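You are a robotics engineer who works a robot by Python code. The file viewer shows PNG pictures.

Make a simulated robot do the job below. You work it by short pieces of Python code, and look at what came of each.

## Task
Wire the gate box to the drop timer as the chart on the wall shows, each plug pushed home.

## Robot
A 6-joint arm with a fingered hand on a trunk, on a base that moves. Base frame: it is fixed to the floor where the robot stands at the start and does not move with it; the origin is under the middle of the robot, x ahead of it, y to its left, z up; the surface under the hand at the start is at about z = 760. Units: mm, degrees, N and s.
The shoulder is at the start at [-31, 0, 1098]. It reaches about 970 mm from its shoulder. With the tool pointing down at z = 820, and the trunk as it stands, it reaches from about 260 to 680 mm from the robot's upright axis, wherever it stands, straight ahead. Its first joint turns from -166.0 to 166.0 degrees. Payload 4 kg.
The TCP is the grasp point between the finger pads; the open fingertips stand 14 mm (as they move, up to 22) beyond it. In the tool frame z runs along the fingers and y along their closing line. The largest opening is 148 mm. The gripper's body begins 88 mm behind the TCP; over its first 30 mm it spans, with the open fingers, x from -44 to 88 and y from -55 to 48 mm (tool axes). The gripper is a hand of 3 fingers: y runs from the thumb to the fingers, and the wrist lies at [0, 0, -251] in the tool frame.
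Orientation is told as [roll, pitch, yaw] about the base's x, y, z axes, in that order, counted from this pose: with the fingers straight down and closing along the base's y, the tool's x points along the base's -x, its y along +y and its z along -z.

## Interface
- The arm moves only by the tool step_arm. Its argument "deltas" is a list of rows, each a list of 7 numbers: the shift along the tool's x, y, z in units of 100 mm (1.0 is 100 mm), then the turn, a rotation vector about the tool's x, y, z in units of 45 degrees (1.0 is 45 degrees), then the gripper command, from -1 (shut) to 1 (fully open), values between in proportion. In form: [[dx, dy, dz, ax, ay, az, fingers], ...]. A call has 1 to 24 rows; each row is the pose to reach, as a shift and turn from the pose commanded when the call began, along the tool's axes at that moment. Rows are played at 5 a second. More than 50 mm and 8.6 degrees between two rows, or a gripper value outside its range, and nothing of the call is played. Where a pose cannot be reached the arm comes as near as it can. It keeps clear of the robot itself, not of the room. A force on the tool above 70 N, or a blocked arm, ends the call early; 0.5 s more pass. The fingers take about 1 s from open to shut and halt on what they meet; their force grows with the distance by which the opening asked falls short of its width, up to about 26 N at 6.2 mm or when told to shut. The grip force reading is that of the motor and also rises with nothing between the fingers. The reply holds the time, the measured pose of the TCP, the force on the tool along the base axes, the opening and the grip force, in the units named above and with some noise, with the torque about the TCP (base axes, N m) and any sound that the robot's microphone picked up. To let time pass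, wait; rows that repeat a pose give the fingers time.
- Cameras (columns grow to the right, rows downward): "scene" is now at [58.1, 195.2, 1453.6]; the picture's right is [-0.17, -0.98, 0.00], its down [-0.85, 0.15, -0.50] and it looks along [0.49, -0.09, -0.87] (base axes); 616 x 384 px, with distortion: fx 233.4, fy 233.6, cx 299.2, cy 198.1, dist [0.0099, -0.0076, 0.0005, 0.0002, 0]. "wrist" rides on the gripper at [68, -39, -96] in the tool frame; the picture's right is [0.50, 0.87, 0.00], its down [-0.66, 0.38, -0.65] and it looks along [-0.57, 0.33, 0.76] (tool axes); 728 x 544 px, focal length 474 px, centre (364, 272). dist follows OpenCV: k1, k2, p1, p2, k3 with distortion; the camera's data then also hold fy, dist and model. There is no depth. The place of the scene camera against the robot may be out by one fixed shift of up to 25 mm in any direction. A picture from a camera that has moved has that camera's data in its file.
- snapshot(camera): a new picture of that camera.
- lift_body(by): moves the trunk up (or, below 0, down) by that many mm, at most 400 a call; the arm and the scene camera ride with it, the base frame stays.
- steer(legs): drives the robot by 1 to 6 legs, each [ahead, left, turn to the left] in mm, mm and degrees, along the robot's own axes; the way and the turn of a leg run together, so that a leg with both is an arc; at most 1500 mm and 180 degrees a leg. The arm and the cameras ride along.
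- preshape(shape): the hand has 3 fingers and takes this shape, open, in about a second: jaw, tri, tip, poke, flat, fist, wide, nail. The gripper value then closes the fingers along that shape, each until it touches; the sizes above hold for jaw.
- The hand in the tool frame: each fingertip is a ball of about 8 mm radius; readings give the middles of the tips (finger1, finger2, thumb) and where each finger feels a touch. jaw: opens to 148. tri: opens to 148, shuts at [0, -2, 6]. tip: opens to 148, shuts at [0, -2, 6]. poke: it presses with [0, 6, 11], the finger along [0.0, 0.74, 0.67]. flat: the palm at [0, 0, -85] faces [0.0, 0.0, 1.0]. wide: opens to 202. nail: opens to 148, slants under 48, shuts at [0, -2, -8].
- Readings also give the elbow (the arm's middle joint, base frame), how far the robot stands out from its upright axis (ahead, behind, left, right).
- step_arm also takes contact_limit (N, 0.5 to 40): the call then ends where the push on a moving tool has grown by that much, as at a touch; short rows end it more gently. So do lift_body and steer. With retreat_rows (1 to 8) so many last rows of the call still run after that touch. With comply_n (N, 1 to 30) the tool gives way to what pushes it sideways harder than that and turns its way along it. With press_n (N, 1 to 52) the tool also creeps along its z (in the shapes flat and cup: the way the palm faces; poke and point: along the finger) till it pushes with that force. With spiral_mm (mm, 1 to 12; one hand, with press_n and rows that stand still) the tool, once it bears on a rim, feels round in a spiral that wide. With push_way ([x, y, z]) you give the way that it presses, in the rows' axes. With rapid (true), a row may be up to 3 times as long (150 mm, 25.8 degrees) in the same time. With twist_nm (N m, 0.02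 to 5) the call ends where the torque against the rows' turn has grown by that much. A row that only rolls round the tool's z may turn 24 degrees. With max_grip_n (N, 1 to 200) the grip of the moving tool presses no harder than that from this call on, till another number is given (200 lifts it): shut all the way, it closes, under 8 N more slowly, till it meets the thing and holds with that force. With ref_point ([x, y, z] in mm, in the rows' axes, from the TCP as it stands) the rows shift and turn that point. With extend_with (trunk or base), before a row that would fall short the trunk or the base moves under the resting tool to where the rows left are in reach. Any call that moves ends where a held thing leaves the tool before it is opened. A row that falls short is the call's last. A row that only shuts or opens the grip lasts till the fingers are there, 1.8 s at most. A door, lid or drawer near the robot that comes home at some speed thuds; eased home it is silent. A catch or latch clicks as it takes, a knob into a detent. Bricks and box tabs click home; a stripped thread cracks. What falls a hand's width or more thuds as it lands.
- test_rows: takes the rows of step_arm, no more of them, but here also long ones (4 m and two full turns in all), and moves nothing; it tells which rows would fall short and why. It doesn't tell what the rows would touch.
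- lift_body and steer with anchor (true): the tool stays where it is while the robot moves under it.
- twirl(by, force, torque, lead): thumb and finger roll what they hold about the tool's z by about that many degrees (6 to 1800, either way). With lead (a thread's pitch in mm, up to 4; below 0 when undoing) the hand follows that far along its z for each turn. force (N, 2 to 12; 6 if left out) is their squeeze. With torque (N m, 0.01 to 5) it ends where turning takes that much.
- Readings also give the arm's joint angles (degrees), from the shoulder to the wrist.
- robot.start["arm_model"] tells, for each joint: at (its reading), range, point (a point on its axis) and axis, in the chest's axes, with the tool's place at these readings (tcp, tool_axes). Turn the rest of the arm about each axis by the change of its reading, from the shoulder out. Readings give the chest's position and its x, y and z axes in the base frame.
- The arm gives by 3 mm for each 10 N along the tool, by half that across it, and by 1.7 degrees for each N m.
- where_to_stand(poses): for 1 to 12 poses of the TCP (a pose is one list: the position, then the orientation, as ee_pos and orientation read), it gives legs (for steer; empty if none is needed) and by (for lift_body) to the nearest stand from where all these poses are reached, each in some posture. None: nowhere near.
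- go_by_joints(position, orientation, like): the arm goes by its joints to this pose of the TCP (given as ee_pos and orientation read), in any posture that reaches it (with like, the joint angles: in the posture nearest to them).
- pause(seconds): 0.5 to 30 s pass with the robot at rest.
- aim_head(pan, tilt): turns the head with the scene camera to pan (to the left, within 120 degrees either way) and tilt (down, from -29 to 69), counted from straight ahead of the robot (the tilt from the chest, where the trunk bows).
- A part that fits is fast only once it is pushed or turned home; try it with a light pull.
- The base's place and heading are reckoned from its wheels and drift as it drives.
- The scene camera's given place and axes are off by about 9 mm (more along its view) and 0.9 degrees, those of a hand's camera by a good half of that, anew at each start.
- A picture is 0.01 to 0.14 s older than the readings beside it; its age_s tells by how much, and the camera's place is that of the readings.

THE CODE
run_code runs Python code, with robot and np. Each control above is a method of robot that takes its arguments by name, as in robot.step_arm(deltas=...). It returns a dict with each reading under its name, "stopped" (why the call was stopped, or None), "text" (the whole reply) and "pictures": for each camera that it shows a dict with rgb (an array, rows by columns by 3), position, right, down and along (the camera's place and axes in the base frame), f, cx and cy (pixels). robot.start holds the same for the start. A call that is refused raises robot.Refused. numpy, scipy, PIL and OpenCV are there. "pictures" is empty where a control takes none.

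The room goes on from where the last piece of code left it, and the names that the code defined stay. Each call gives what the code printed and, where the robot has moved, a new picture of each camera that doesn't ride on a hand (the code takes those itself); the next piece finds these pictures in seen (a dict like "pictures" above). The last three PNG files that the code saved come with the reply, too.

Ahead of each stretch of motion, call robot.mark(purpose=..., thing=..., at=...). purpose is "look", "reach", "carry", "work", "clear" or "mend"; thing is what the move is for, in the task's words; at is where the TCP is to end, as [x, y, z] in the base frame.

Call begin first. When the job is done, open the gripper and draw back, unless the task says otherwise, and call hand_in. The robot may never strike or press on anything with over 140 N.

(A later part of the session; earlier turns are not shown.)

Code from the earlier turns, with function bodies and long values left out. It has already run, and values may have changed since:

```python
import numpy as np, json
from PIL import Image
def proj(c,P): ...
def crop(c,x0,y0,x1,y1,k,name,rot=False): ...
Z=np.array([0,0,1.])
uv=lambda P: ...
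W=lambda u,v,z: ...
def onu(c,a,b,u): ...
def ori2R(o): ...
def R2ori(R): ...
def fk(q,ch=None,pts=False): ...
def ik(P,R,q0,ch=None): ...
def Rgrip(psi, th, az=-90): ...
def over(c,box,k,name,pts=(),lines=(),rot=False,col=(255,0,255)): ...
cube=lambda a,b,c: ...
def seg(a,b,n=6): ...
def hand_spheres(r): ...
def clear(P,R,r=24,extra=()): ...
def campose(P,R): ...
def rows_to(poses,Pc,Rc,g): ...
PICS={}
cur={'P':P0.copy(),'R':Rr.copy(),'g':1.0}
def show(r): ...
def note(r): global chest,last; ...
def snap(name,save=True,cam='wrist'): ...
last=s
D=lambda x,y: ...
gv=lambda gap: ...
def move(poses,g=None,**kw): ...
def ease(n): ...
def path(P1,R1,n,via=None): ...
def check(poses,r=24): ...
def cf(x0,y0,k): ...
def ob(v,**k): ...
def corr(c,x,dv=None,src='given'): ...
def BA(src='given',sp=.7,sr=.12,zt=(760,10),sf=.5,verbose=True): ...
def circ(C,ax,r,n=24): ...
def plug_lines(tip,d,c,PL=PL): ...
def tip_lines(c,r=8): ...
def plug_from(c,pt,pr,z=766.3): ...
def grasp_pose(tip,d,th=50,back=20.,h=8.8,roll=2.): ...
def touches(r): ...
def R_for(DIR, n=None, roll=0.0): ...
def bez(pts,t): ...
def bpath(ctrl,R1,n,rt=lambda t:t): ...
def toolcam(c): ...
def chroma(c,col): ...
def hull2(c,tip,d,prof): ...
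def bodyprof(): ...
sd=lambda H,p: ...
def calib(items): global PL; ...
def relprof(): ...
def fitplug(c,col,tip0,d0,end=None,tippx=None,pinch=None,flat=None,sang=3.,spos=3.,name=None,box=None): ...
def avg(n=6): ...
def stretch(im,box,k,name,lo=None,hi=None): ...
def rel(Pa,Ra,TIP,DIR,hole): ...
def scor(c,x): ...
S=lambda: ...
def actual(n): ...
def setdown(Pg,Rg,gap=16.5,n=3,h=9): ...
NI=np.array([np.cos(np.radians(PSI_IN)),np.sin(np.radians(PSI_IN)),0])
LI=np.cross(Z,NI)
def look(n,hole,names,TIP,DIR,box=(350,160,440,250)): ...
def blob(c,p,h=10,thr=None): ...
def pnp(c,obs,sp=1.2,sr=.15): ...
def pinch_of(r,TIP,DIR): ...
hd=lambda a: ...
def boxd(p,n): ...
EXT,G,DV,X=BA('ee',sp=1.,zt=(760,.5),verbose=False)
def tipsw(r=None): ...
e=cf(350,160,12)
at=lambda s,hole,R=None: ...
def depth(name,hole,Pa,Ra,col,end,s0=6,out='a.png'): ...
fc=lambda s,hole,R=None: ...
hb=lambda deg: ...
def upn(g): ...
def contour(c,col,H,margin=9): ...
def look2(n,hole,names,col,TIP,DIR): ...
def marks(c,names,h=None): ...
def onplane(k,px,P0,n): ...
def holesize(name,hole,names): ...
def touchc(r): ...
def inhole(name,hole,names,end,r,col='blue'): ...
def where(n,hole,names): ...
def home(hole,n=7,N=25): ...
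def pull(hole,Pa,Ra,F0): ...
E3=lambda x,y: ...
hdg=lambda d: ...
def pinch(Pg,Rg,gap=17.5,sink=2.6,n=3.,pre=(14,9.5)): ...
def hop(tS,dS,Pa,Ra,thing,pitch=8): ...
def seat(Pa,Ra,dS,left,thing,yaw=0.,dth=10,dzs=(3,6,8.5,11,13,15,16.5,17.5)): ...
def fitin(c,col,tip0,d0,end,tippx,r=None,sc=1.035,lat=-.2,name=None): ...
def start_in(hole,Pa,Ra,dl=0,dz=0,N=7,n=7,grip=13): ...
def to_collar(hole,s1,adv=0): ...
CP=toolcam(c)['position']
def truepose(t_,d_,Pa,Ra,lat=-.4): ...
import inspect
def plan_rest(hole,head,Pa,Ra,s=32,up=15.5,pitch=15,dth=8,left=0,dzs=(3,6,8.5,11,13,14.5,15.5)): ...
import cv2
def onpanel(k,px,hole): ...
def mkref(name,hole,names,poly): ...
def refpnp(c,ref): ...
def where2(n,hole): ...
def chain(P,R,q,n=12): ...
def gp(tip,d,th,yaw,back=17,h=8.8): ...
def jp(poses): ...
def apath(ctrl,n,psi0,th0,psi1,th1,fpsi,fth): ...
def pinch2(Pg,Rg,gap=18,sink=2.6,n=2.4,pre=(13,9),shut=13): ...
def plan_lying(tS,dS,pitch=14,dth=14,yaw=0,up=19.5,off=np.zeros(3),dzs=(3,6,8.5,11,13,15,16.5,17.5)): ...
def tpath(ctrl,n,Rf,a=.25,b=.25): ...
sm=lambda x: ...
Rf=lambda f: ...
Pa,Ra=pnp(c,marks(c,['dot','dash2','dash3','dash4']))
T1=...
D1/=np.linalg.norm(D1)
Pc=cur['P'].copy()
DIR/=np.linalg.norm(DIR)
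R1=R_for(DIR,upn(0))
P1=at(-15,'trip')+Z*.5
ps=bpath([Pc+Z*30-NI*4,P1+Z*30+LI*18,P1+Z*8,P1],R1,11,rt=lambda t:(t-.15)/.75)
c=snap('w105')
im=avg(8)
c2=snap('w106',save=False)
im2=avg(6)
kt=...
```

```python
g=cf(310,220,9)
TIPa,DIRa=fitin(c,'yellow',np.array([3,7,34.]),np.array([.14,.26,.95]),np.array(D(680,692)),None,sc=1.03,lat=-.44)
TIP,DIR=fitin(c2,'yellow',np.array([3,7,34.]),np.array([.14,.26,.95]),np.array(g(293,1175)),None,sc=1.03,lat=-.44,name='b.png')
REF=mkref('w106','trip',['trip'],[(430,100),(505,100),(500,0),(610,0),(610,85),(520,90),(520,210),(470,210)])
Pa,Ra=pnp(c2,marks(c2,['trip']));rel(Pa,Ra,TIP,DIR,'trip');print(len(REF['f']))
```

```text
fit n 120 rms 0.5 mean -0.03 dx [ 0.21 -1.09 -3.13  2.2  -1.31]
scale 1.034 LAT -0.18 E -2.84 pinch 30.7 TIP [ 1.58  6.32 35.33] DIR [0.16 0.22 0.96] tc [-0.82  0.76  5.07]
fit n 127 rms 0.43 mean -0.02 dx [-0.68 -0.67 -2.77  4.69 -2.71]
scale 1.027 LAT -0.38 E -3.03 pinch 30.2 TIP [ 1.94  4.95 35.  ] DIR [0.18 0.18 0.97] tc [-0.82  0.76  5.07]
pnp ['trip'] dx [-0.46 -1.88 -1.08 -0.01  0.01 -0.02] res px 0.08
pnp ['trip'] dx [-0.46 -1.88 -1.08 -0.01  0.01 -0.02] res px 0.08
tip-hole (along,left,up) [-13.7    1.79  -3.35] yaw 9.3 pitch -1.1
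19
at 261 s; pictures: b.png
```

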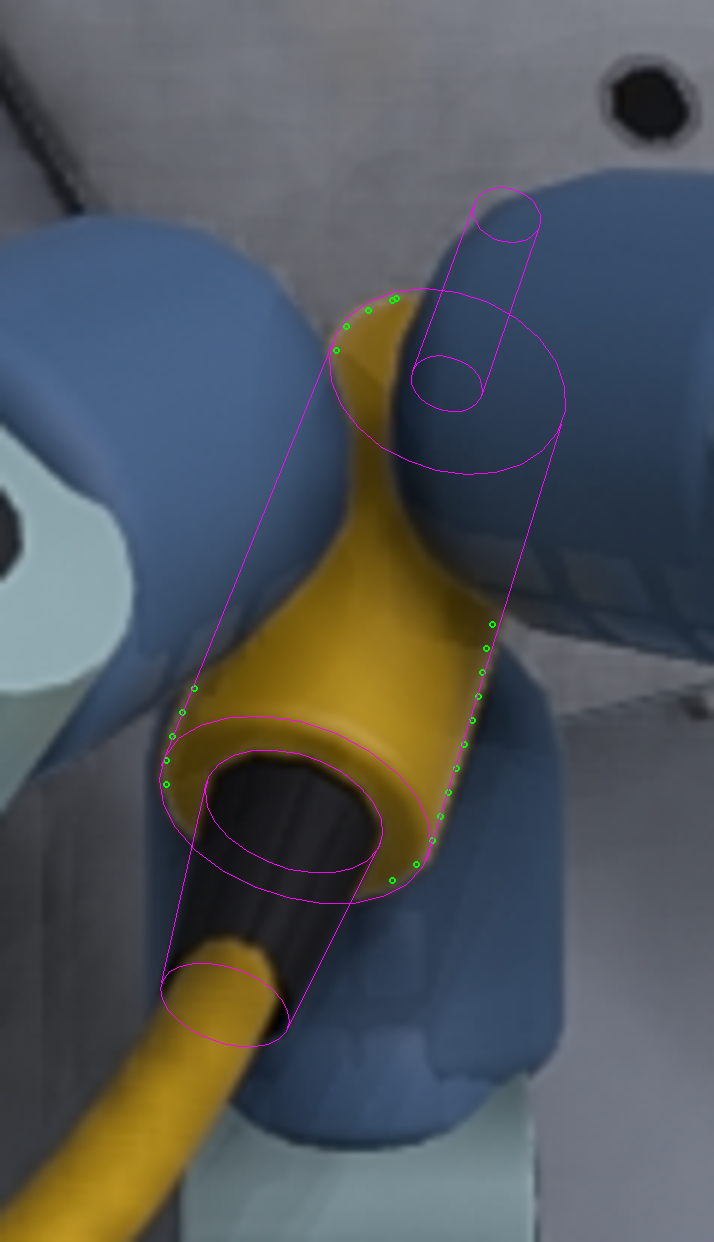

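```python
def track(ca,cb,p):
    ga,gb=[cv2.cvtColor(x['rgb'],cv2.COLOR_RGB2GRAY) for x in(ca,cb)]
    q,_,_=cv2.calcOpticalFlowPyrLK(ga,gb,np.array([[p]],np.float32)-[0,0].__class__([0,0]) if False else np.array([[[p[0]+3,p[1]-10]]],np.float32),None,winSize=(31,31),maxLevel=1)
    return q.ravel()-[3,-10]
END=np.array(g(293,1175));cprev=c2
c=snap('w107',save=False);END=track(cprev,c,END);cprev=c;print('end',END)
TIP,DIR=fitin(c,'yellow',CP+(TIP-CP)/1.027,DIR,END,None,sc=1.025,lat=-.6)
Pa,Ra=pnp(c,marks(c,['trip']));rel(Pa,Ra,TIP,DIR,'trip')
cur.update(P=Pa,R=Ra);Ri=R_for(DIR,upn(0));P1=at(-3,'trip');ps=path(P1,Ri,5);check(ps,12);print('th',np.degrees(np.arccos(-Ri[2,2])),'psi',hdg(Ri[:,2]))
robot.mark(purpose='carry',thing='last yellow plug, pin to the TRIP socket',at=P1.round(1).tolist())
r=move(ps,max_grip_n=11);tipsw()
c=snap('w108');END=track(cprev,c,END);cprev=c;print('end',END)
TIP,DIR=fitin(c,'yellow',CP+(TIP-CP)/1.025,DIR,END,None,sc=1.025,lat=-.6)
Pa,Ra=refpnp(c,REF);rel(Pa,Ra,TIP,DIR,'trip');k=corr(dict(c,ee=(Pa,Ra)),EXT,None,'ee')
stretch(c['rgb'].astype(float),(350,170,440,260),12,'a.png',30,150)
over(k,(270,150,450,380),6,'c.png',[X['trip']],plug_lines(Pa+Ra@TIP,Ra@DIR,k))
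```

```text
end [342.49 351.19]
fit n 126 rms 0.41 mean -0.02 dx [-0.16  0.13  0.07  0.47  0.7 ]
scale 1.026 LAT -0.43 E -3.01 pinch 30.1 TIP [ 2.22  4.67 34.88] DIR [0.19 0.17 0.97] tc [-0.82  0.76  5.07]
pnp ['trip'] dx [-0.46 -1.88 -1.08 -0.01  0.01 -0.02] res px 0.08
tip-hole (along,left,up) [-13.87   2.14  -3.19] yaw 10.1 pitch -0.8
clear {'gate': 192, 'timer': 20, 'wall': 112, 'ring': 447, 'post': 520, 'table': 14} step [2.9 2.7] q min [ 12.06  57.96   0.   115.1  -50.29 -81.03  58.93] max [ 17.2   58.31   0.   118.99 -35.53 -78.03  63.89]
th 75.37833214118193 psi 23.9
t 265.7 stop None | uvz [ 515.49 -179.56  800.6 ] ori [61.7, 57.2, -90.0] F [-0.04  0.45  0.7 ] M [ 0.03 -0.01 -0.02] gap 11.5 ff 7.8
   tips [[10.3, 2.2, 5.1], [-11.9, 5.2, 7.0], [-1.0, -10.6, 3.9]] q [12.2, 57.7, 0.0, 118.8, -36.1, -80.4, 58.8] chest [-60.1, -1.4, 1102.9]
   >> touch: [[4.1, 2.9, 5.7], [-6.9, 3.4, 4.9], [-1.4, -5.7, 4.6]]
   >> joints allow a turn about the tool's z of: [110.0, -230.0]
th 75.1 tips [array([ 522.8, -176. ,  809. ]), array([ 520.9, -189.7,  791.3]), array([ 517.2, -170.7,  793.7])] r [10.53 12.99 10.65]
  touch f1 [-0.5 -3.7 -5. ]
  touch f2 [-1.4  4.   3.9]
  touch th [ 1.5 -4.4  1.8]
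end [343.28 351.48]
fit n 129 rms 0.35 mean -0.01 dx [ 0.16 -0.1  -0.32  0.5  -0.51]
scale 1.029 LAT -0.44 E -2.57 pinch 30.4 TIP [ 1.75  4.58 35.17] DIR [0.18 0.16 0.97] tc [-1.41  0.55  5.07]
ref n 7 shift [ 0.19 -9.07]
pnp ['f0', 'f1', 'f2', 'f3', 'f4', 'f5'] dx [-0.83 -2.24 -0.6   0.03  0.01 -0.01] res px 0.2
tip-hole (along,left,up) [-2.53  0.6  -1.61] yaw 0.5 pitch -1.0
at 267 s; pictures: scene, w108.png, a.png, c.png
```

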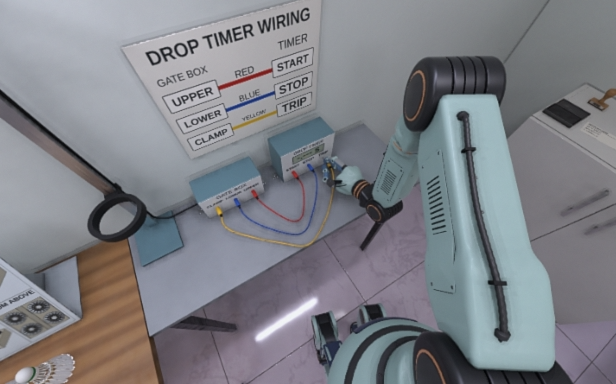

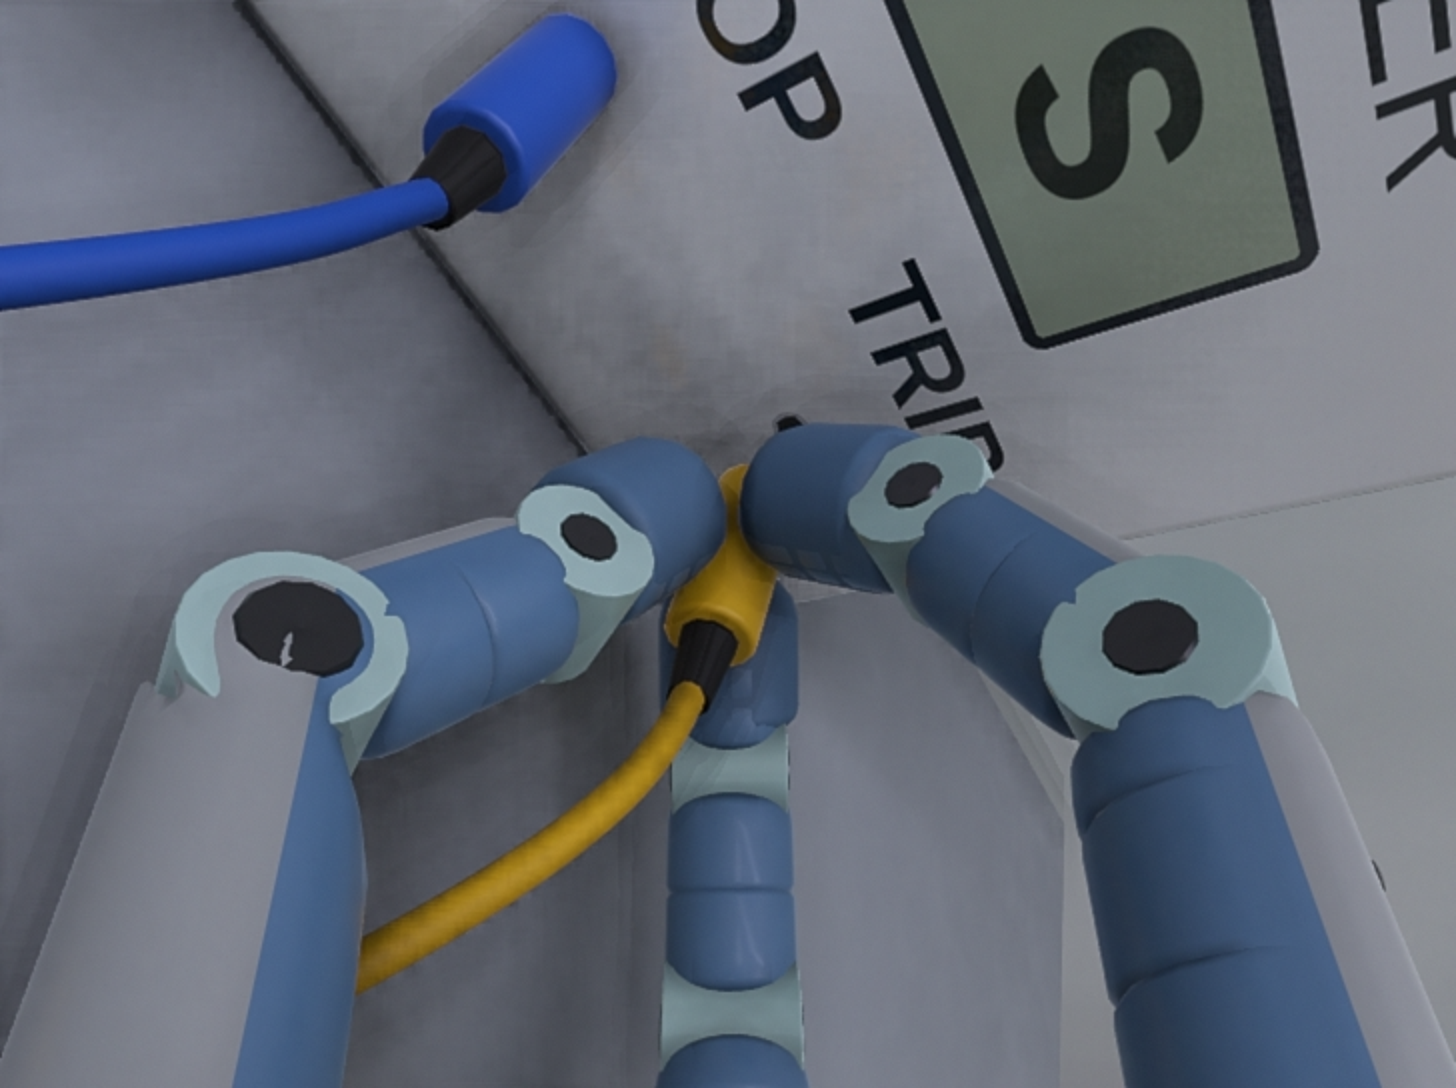

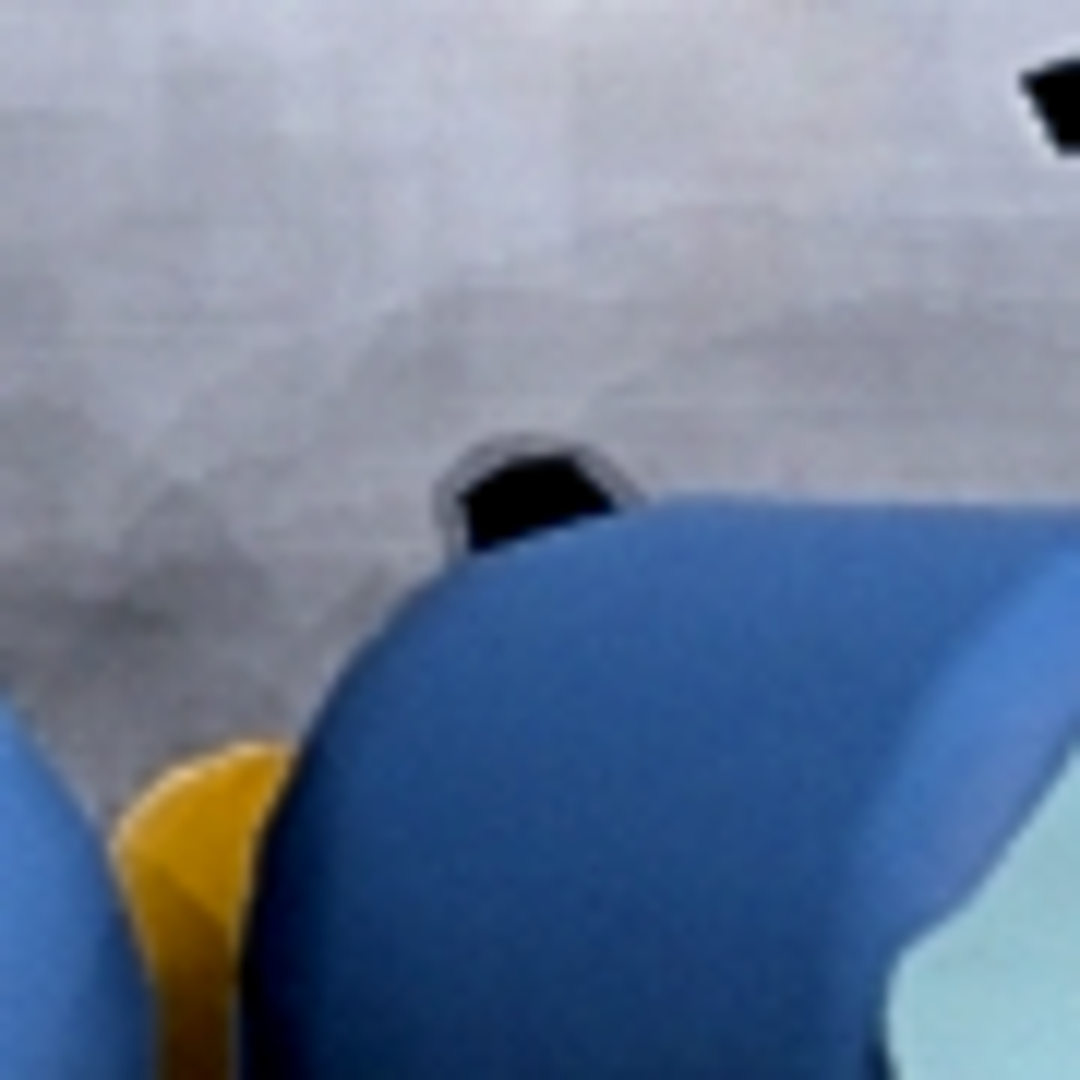

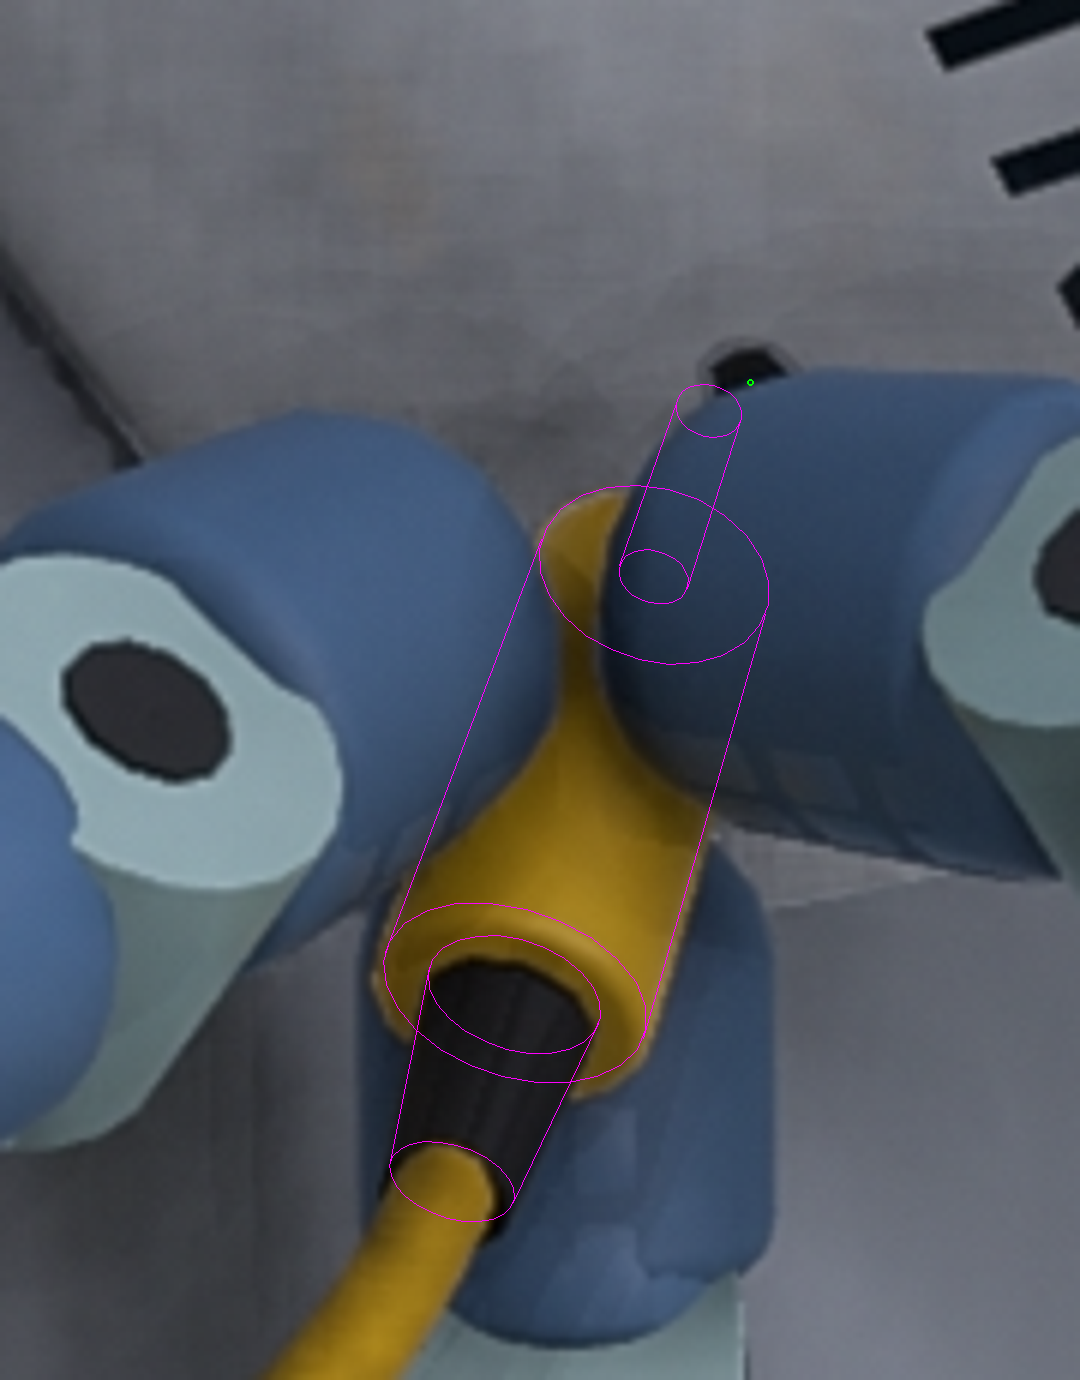

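```python
cur.update(P=Pa,R=Ra)
r=move([(Pa+Z*1.6-LI*.5+NI*.5,Ra)]*2)
c=snap('w109',save=False);END=track(cprev,c,END);cprev=c
TIP,DIR=fitin(c,'yellow',CP+(TIP-CP)/1.025,DIR,END,None,sc=1.025,lat=-.6)
Pa,Ra=refpnp(c,REF);rel(Pa,Ra,TIP,DIR,'trip');q=Pa+Ra@TIP-X['trip']
r=start_in('trip',Pa,Ra,float(np.clip(-(q@LI),-1.2,1.2)),float(np.clip(-q[2],-1.2,1.2)),n=8)
c=snap('w110');END=track(cprev,c,END);cprev=c;print('end',END)
TIP,DIR=fitin(c,'yellow',CP+(TIP-CP)/1.025,DIR,END,None,sc=1.025,lat=-.6)
Pa,Ra=refpnp(c,REF);rel(Pa,Ra,TIP,DIR,'trip');k=corr(dict(c,ee=(Pa,Ra)),EXT,None,'ee')
over(k,(270,150,450,380),6,'c.png',[X['trip']],plug_lines(Pa+Ra@TIP,Ra@DIR,k))
```

```text
t 269.8 stop None | uvz [ 514.18 -179.91  803.3 ] ori [61.7, 57.2, -90.1] F [-0.21  0.29  0.1 ] M [ 0.    0.   -0.02] gap 11.5 ff 7.7
   tips [[10.3, 2.2, 5.1], [-12.3, 5.8, 6.3], [-1.0, -10.6, 3.9]] q [12.2, 57.4, 0.0, 119.0, -36.1, -80.4, 58.9] chest [-60.2, -1.6, 1102.9]
   >> touch: [[3.8, 2.8, 5.7], [-7.7, 2.4, 5.5], [-1.0, -6.0, 3.9]]
   >> joints allow a turn about the tool's z of: [110.0, -230.0]
fit n 134 rms 0.36 mean -0.02 dx [-0.02  0.06 -0.22  0.11  0.7 ]
scale 1.027 LAT -0.59 E -2.29 pinch 30.6 TIP [ 1.93  4.55 35.19] DIR [0.2  0.16 0.97] tc [-1.75  0.42  5.03]
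ref n 8 shift [ 2.37 -6.34]
pnp ['f0', 'f1', 'f2', 'f3', 'f4', 'f5'] dx [ 0.07 -1.47 -1.25  0.03  0.01 -0.01] res px 0.23
tip-hole (along,left,up) [-2.68  0.71  0.57] yaw 1.0 pitch -0.6
t 272.8 stop None | uvz [ 524.37 -181.26  803.5 ] ori [61.8, 57.3, -90.0] F [-2.29  0.45  1.  ] M [ 0.01 -0.01  0.02] gap 10.6 ff 12.9
   tips [[8.8, 3.3, 4.6], [-10.9, 4.5, 5.6], [-1.0, -10.6, 3.9]] q [11.6, 57.5, 0.0, 117.5, -35.7, -79.2, 59.8] chest [-60.4, -1.6, 1102.8]
   >> mean force: [-2.62, -0.61, 0.42]
   >> touch: [[4.3, 2.8, 6.0], [-7.6, 2.4, 4.6], [-0.6, -6.4, 3.8]]
   >> joints allow a turn about the tool's z of: [110.0, -230.0]
th 75.2 tips [array([ 531.1, -179.4,  811.3]), array([ 528.5, -190.3,  795. ]), array([ 526.1, -172.4,  796.6])] r [ 9.4  11.79 10.65]
  touch f1 [ 0.4 -1.8 -4.4]
  touch f2 [-0.7  3.4  2. ]
  touch th [ 0.7 -3.4  2.4]
F along -2.290974698052397
end [345.73 356.31]
fit n 127 rms 0.32 mean -0.0 dx [ 0.03 -0.25 -1.07  2.26  0.65]
scale 1.024 LAT -0.72 E -2.22 pinch 29.6 TIP [ 1.93  2.9  34.13] DIR [0.19 0.12 0.97] tc [-1.45 -0.04  4.8 ]
ref n 5 shift [ 3.38 -8.19]
pnp ['f0', 'f1', 'f2', 'f3', 'f4'] dx [-0.18 -1.71 -1.51  0.01  0.01 -0.  ] res px 0.16
tip-hole (along,left,up) [5.89 0.62 0.04] yaw 3.0 pitch -1.9
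at 273 s; pictures: scene, w110.png, c.png
```

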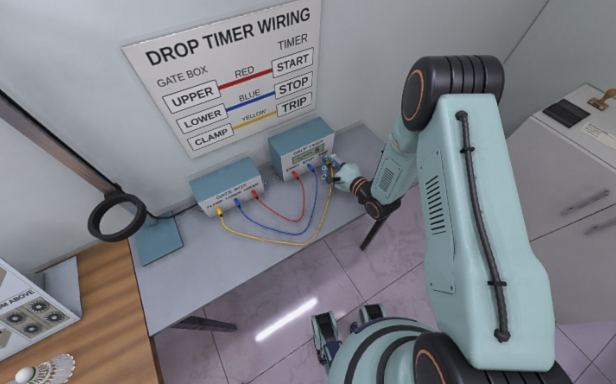

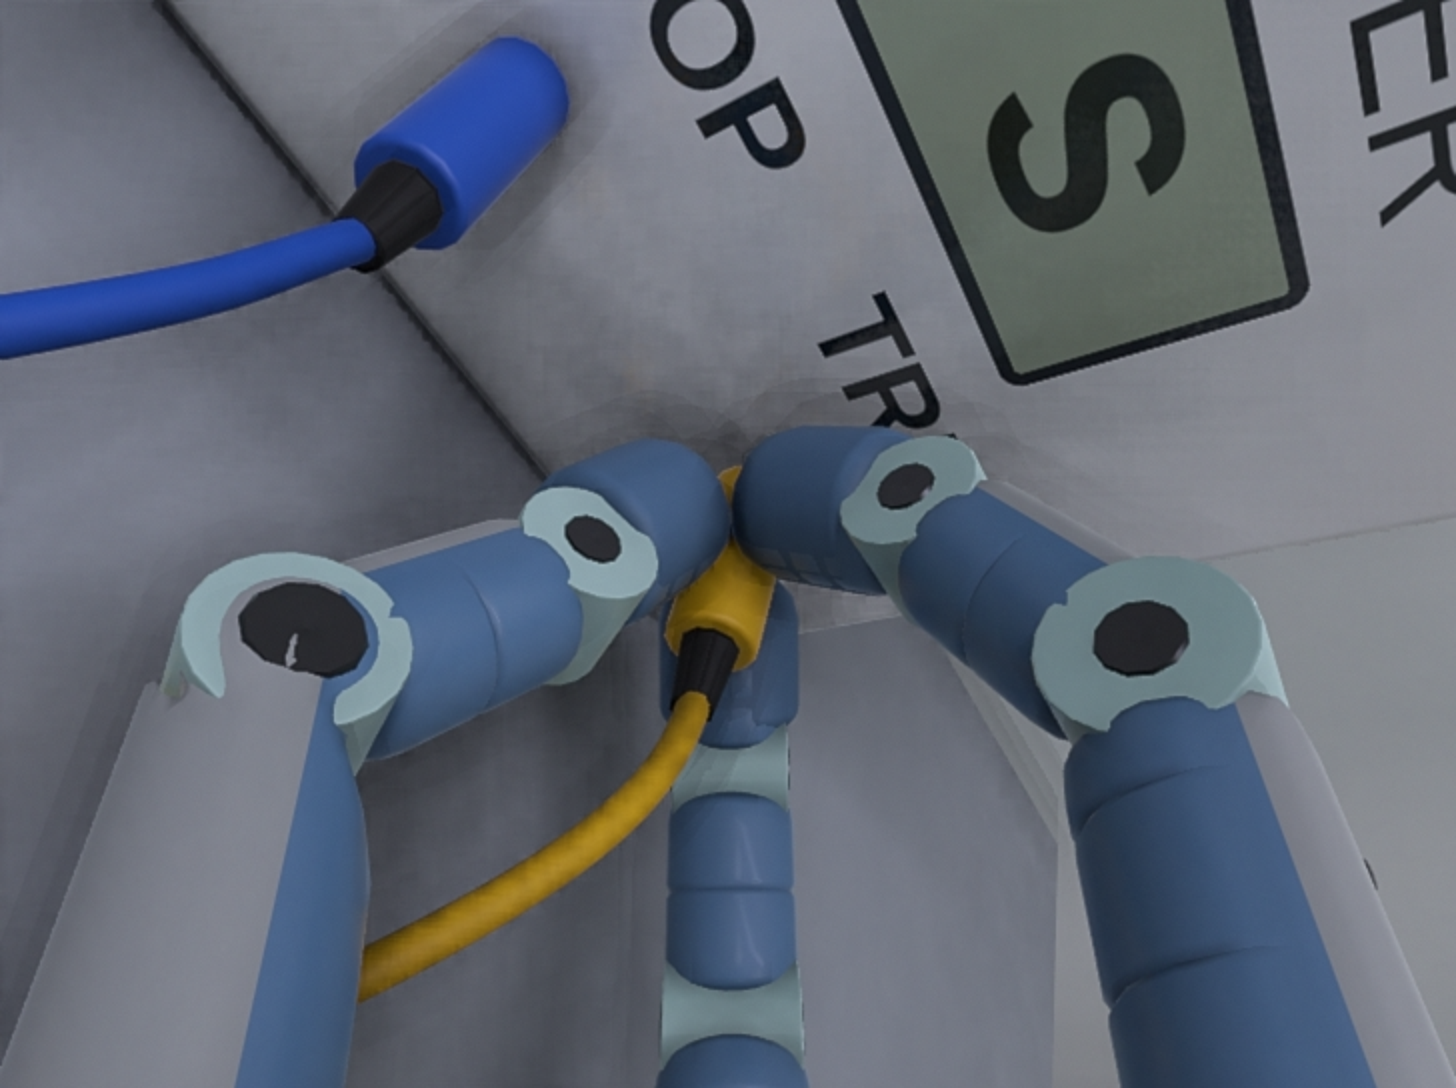

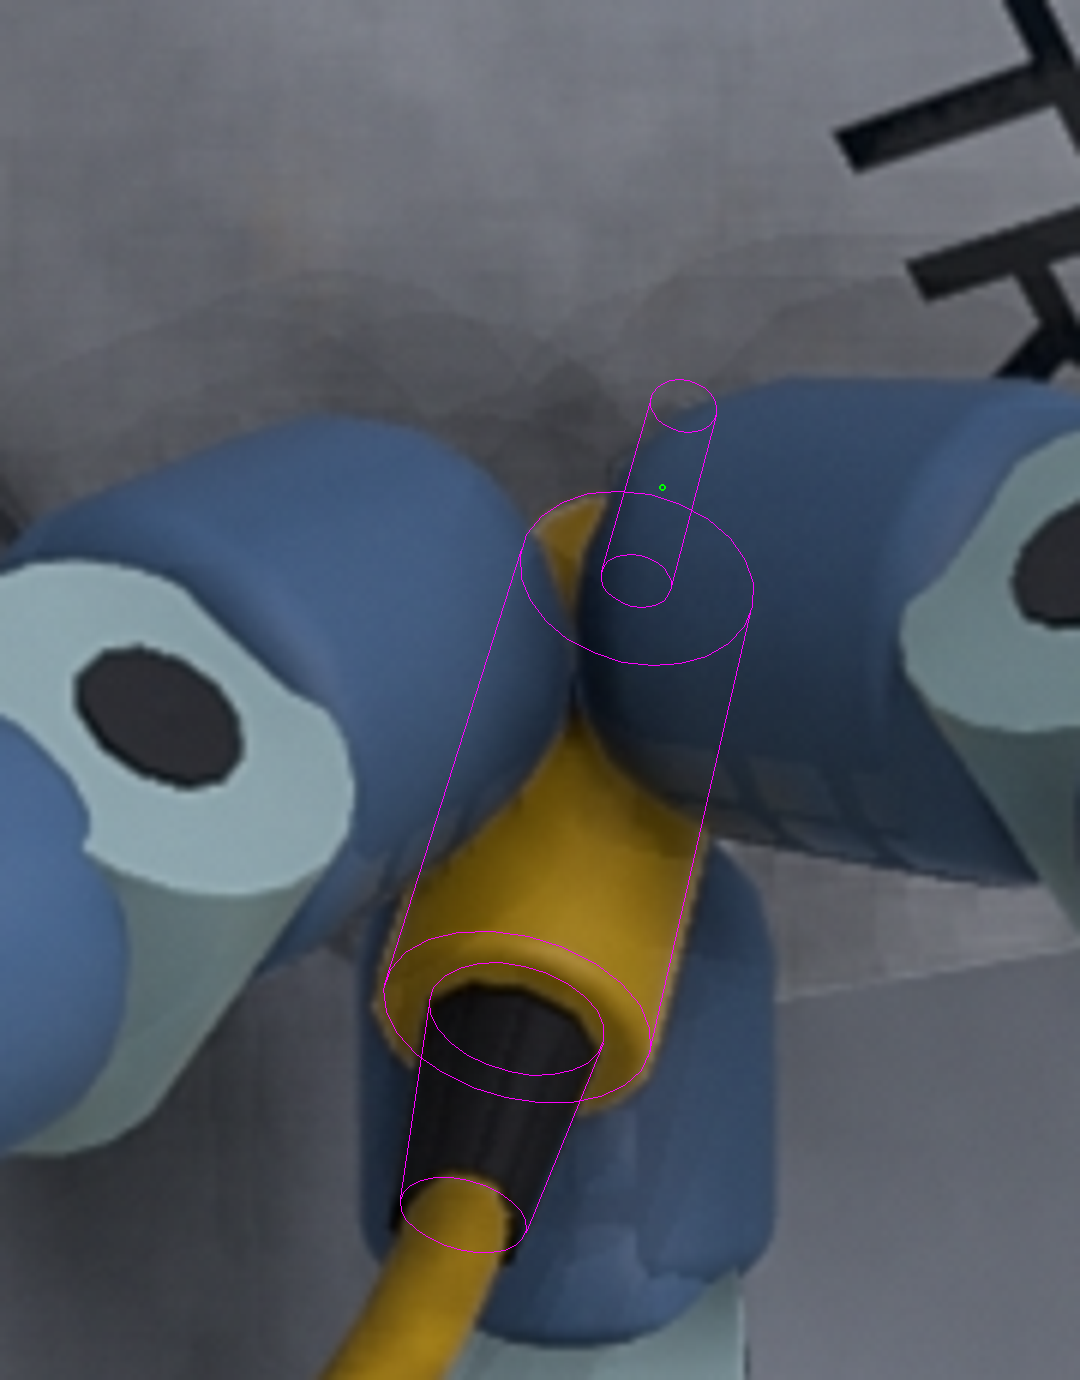

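```python
cur.update(P=Pa+NI*1.2,R=Ra)
r=to_collar('trip',-43,adv=2.2)
Pa,Ra=where2('w111','trip')
```

```text
t 273.2 stop None | uvz [ 526.25 -181.66  803.1 ] ori [61.7, 57.3, -90.1] F [-5.61  1.3   0.3 ] M [ 0.01 -0.   -0.01] gap 10.6 ff 12.2
   tips [[8.8, 3.3, 4.6], [-10.9, 4.5, 5.6], [-1.0, -10.6, 3.9]] q [11.4, 57.5, 0.0, 117.4, -35.5, -79.0, 59.9] chest [-60.6, -1.7, 1102.8]
   >> touch: [[4.3, 2.1, 6.2], [-7.8, 3.1, 4.8], [-1.1, -5.6, 4.4]]
   >> joints allow a turn about the tool's z of: [110.0, -230.0]
F along -5.60923148271482
t 275.6 stop None | uvz [ 504.74 -182.72  801.1 ] ori [69.5, 58.1, -86.7] F [-3.68 -0.94  0.5 ] M [-0.01 -0.08 -0.01] gap 1.8 ff 6.5
   tips [[7.7, 5.2, 4.6], [-8.2, 5.2, 6.6], [0.1, -10.8, 6.1]] q [11.8, 60.8, 0.0, 119.9, -32.4, -88.2, 56.3] chest [-60.2, -1.6, 1102.9]
   >> mean force: [-1.36, -0.41, -0.02]
   >> touch: [[5.4, 4.4, 11.2], [-3.1, 2.4, 7.2], [-0.7, -3.5, 7.4]]
   >> joints allow a turn about the tool's z of: [110.0, -220.0]
th 79.3 tips [array([ 511. , -183.3,  809.4]), array([ 510.4, -191.4,  795.5]), array([ 509.8, -173.3,  794.7])] r [ 9.29  9.71 10.8 ]
  touch f1 [ 6.  -0.5 -3.6]
  touch f2 [1.2 5.  2.8]
  touch th [ 1.8 -6.7  2.7]
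F along -3.6816845419011446
ref n 17 shift [ 4.16 -7.11]
pnp ['f0', 'f1', 'f2', 'f3', 'f4', 'f5'] dx [-1.86 -1.27 -1.48  0.12  0.05 -0.  ] res px 0.24
finger centre -44.5 1.0 0.2
at 276 s; pictures: scene, w111.png
```

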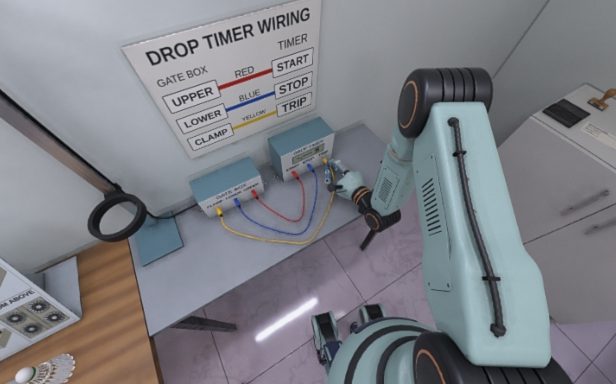

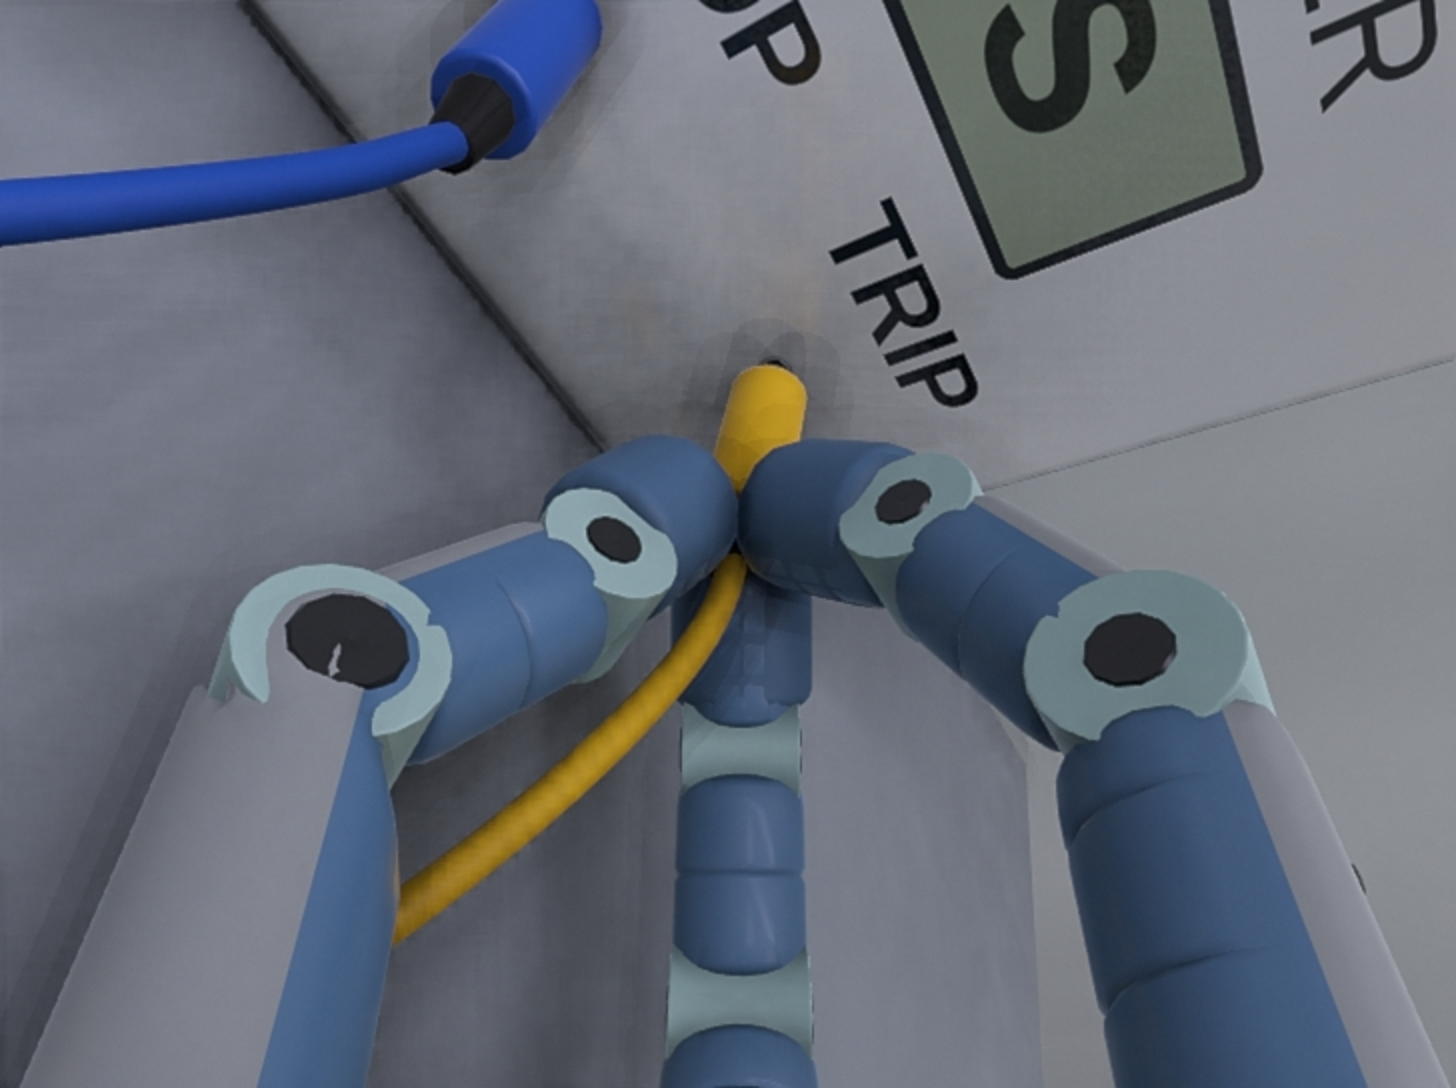

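```python
r=home('trip')
Pa,Ra=where2('w112','trip');F0=float(np.array(r['contact_force'])@NI)
```

```text
t 277.3 stop None | uvz [ 511.59 -181.92  803.4 ] ori [70.0, 58.3, -86.3] F [-24.09   1.43   5.5 ] M [ 0.01 -0.17  0.  ] gap 1.7 ff 11.2
   tips [[5.8, 3.8, 5.2], [-8.9, 5.0, 5.7], [0.1, -10.8, 6.1]] q [11.1, 60.6, 0.0, 118.7, -31.7, -87.2, 57.1] chest [-61.4, -0.2, 1103.8]
   >> mean force: [-15.78, -4.8, 4.77]
   >> touch: [[4.3, 1.3, 12.0], [-4.0, 1.0, 6.7], [-1.8, -4.7, 6.8]]
   >> joints allow a turn about the tool's z of: [110.0, -230.0]
   >> heard: snap
th 79.6 tips [array([ 517.9, -182.3,  809.3]), array([ 516.2, -190.7,  797.3]), array([ 516.6, -172.5,  797.1])] r [ 6.93 10.21 10.8 ]
  touch f1 [ 6.2  1.4 -3.7]
  touch f2 [1.4 5.9 2. ]
  touch th [ 0.9 -6.2  1.3]
F along -24.08967224543331 | heard snap
ref n 10 shift [ 3.92 -9.01]
pnp ['f0', 'f1', 'f2', 'f3', 'f4', 'f5'] dx [-0.43 -1.93 -1.91  0.05  0.02 -0.02] res px 0.23
finger centre -36.5 0.6 2.1
at 277 s; pictures: scene, w112.png
```

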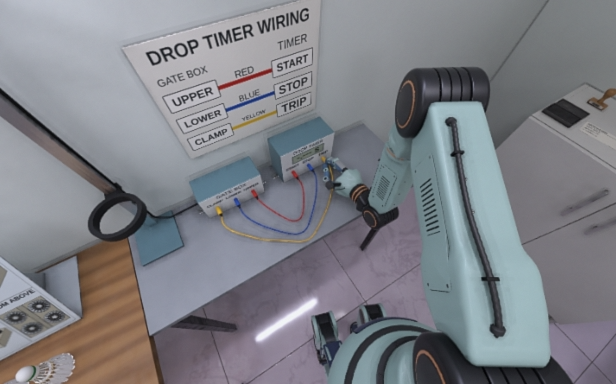

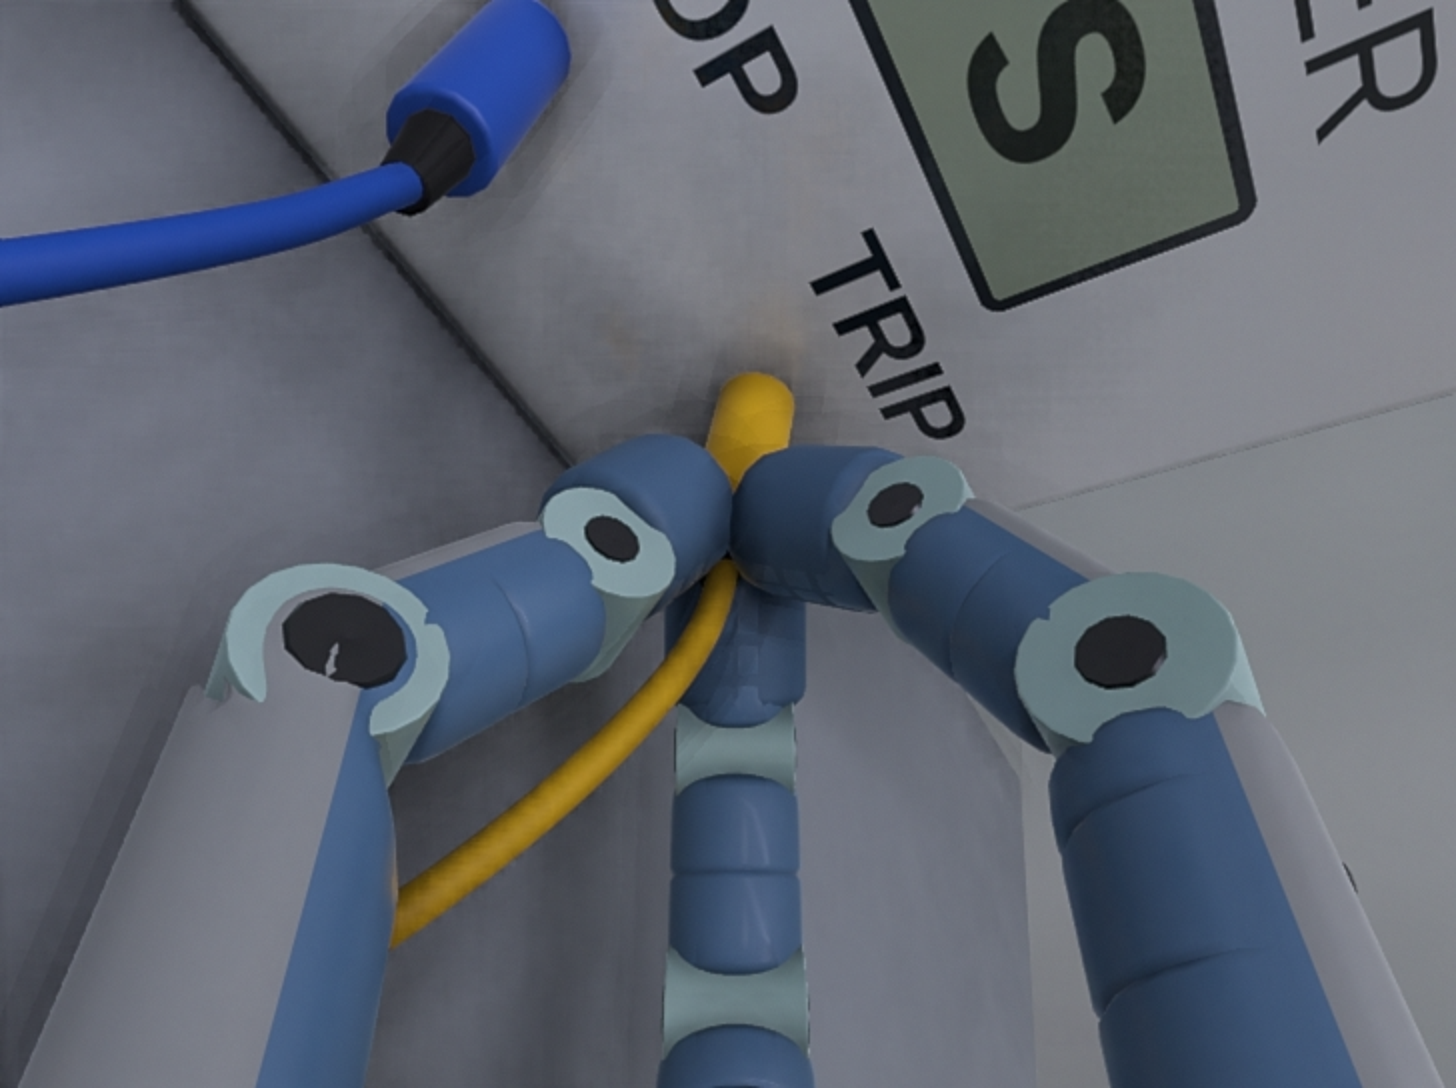

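```python
r=pull('trip',Pa,Ra,F0*.88)
Pa,Ra=where2('w113','trip')
cur.update(P=Pa-NI*1.5,R=Ra);Pc=cur['P'].copy()
R1=Rgrip(30,62,30);P1=W(455,-200,905)
ps=[(Pc-NI*.5,Ra)]*2+bpath([Pc-NI*10+Z*60,P1],R1,10,rt=lambda t:(t-.2)/.8)
check(ps,26);print([clear(P,R,26)['timer'] for P,R in ps])
```

```text
t 278.2 stop None | uvz [ 510.8  -182.58  802.2 ] ori [70.0, 58.2, -86.2] F [1.71 2.23 1.5 ] M [ 0.02 -0.11  0.05] gap 1.1 ff 11.5
   tips [[6.9, 3.8, 5.7], [-7.9, 4.7, 6.1], [0.1, -10.8, 6.1]] q [11.5, 60.6, 0.0, 119.2, -32.1, -87.7, 56.7] chest [-60.1, 0.7, 1102.8]
   >> touch: [[5.1, 3.2, 13.2], [-4.4, 1.6, 6.9], [-0.1, -3.3, 7.2]]
   >> joints allow a turn about the tool's z of: [110.0, -230.0]
F along 1.7125076433694753
ref n 14 shift [ 3.07 -7.6 ]
pnp ['f0', 'f1', 'f2', 'f3', 'f4', 'f5'] dx [-1.45 -1.49 -1.23  0.07  0.02  0.  ] res px 0.14
finger centre -38.1 0.8 1.6
clear {'gate': 194, 'timer': 25, 'wall': 117, 'ring': 444, 'post': 520, 'table': 9} step [14.7  3.1] q min [ 11.89  32.16   0.   119.36 -56.01 -88.11  56.57] max [ 21.51  60.86   0.   130.91 -32.52 -59.47  70.21]
[25, 25, 26, 28, 31, 35, 40, 46, 53, 61, 69, 75]
at 278 s; pictures: scene, w113.png
```

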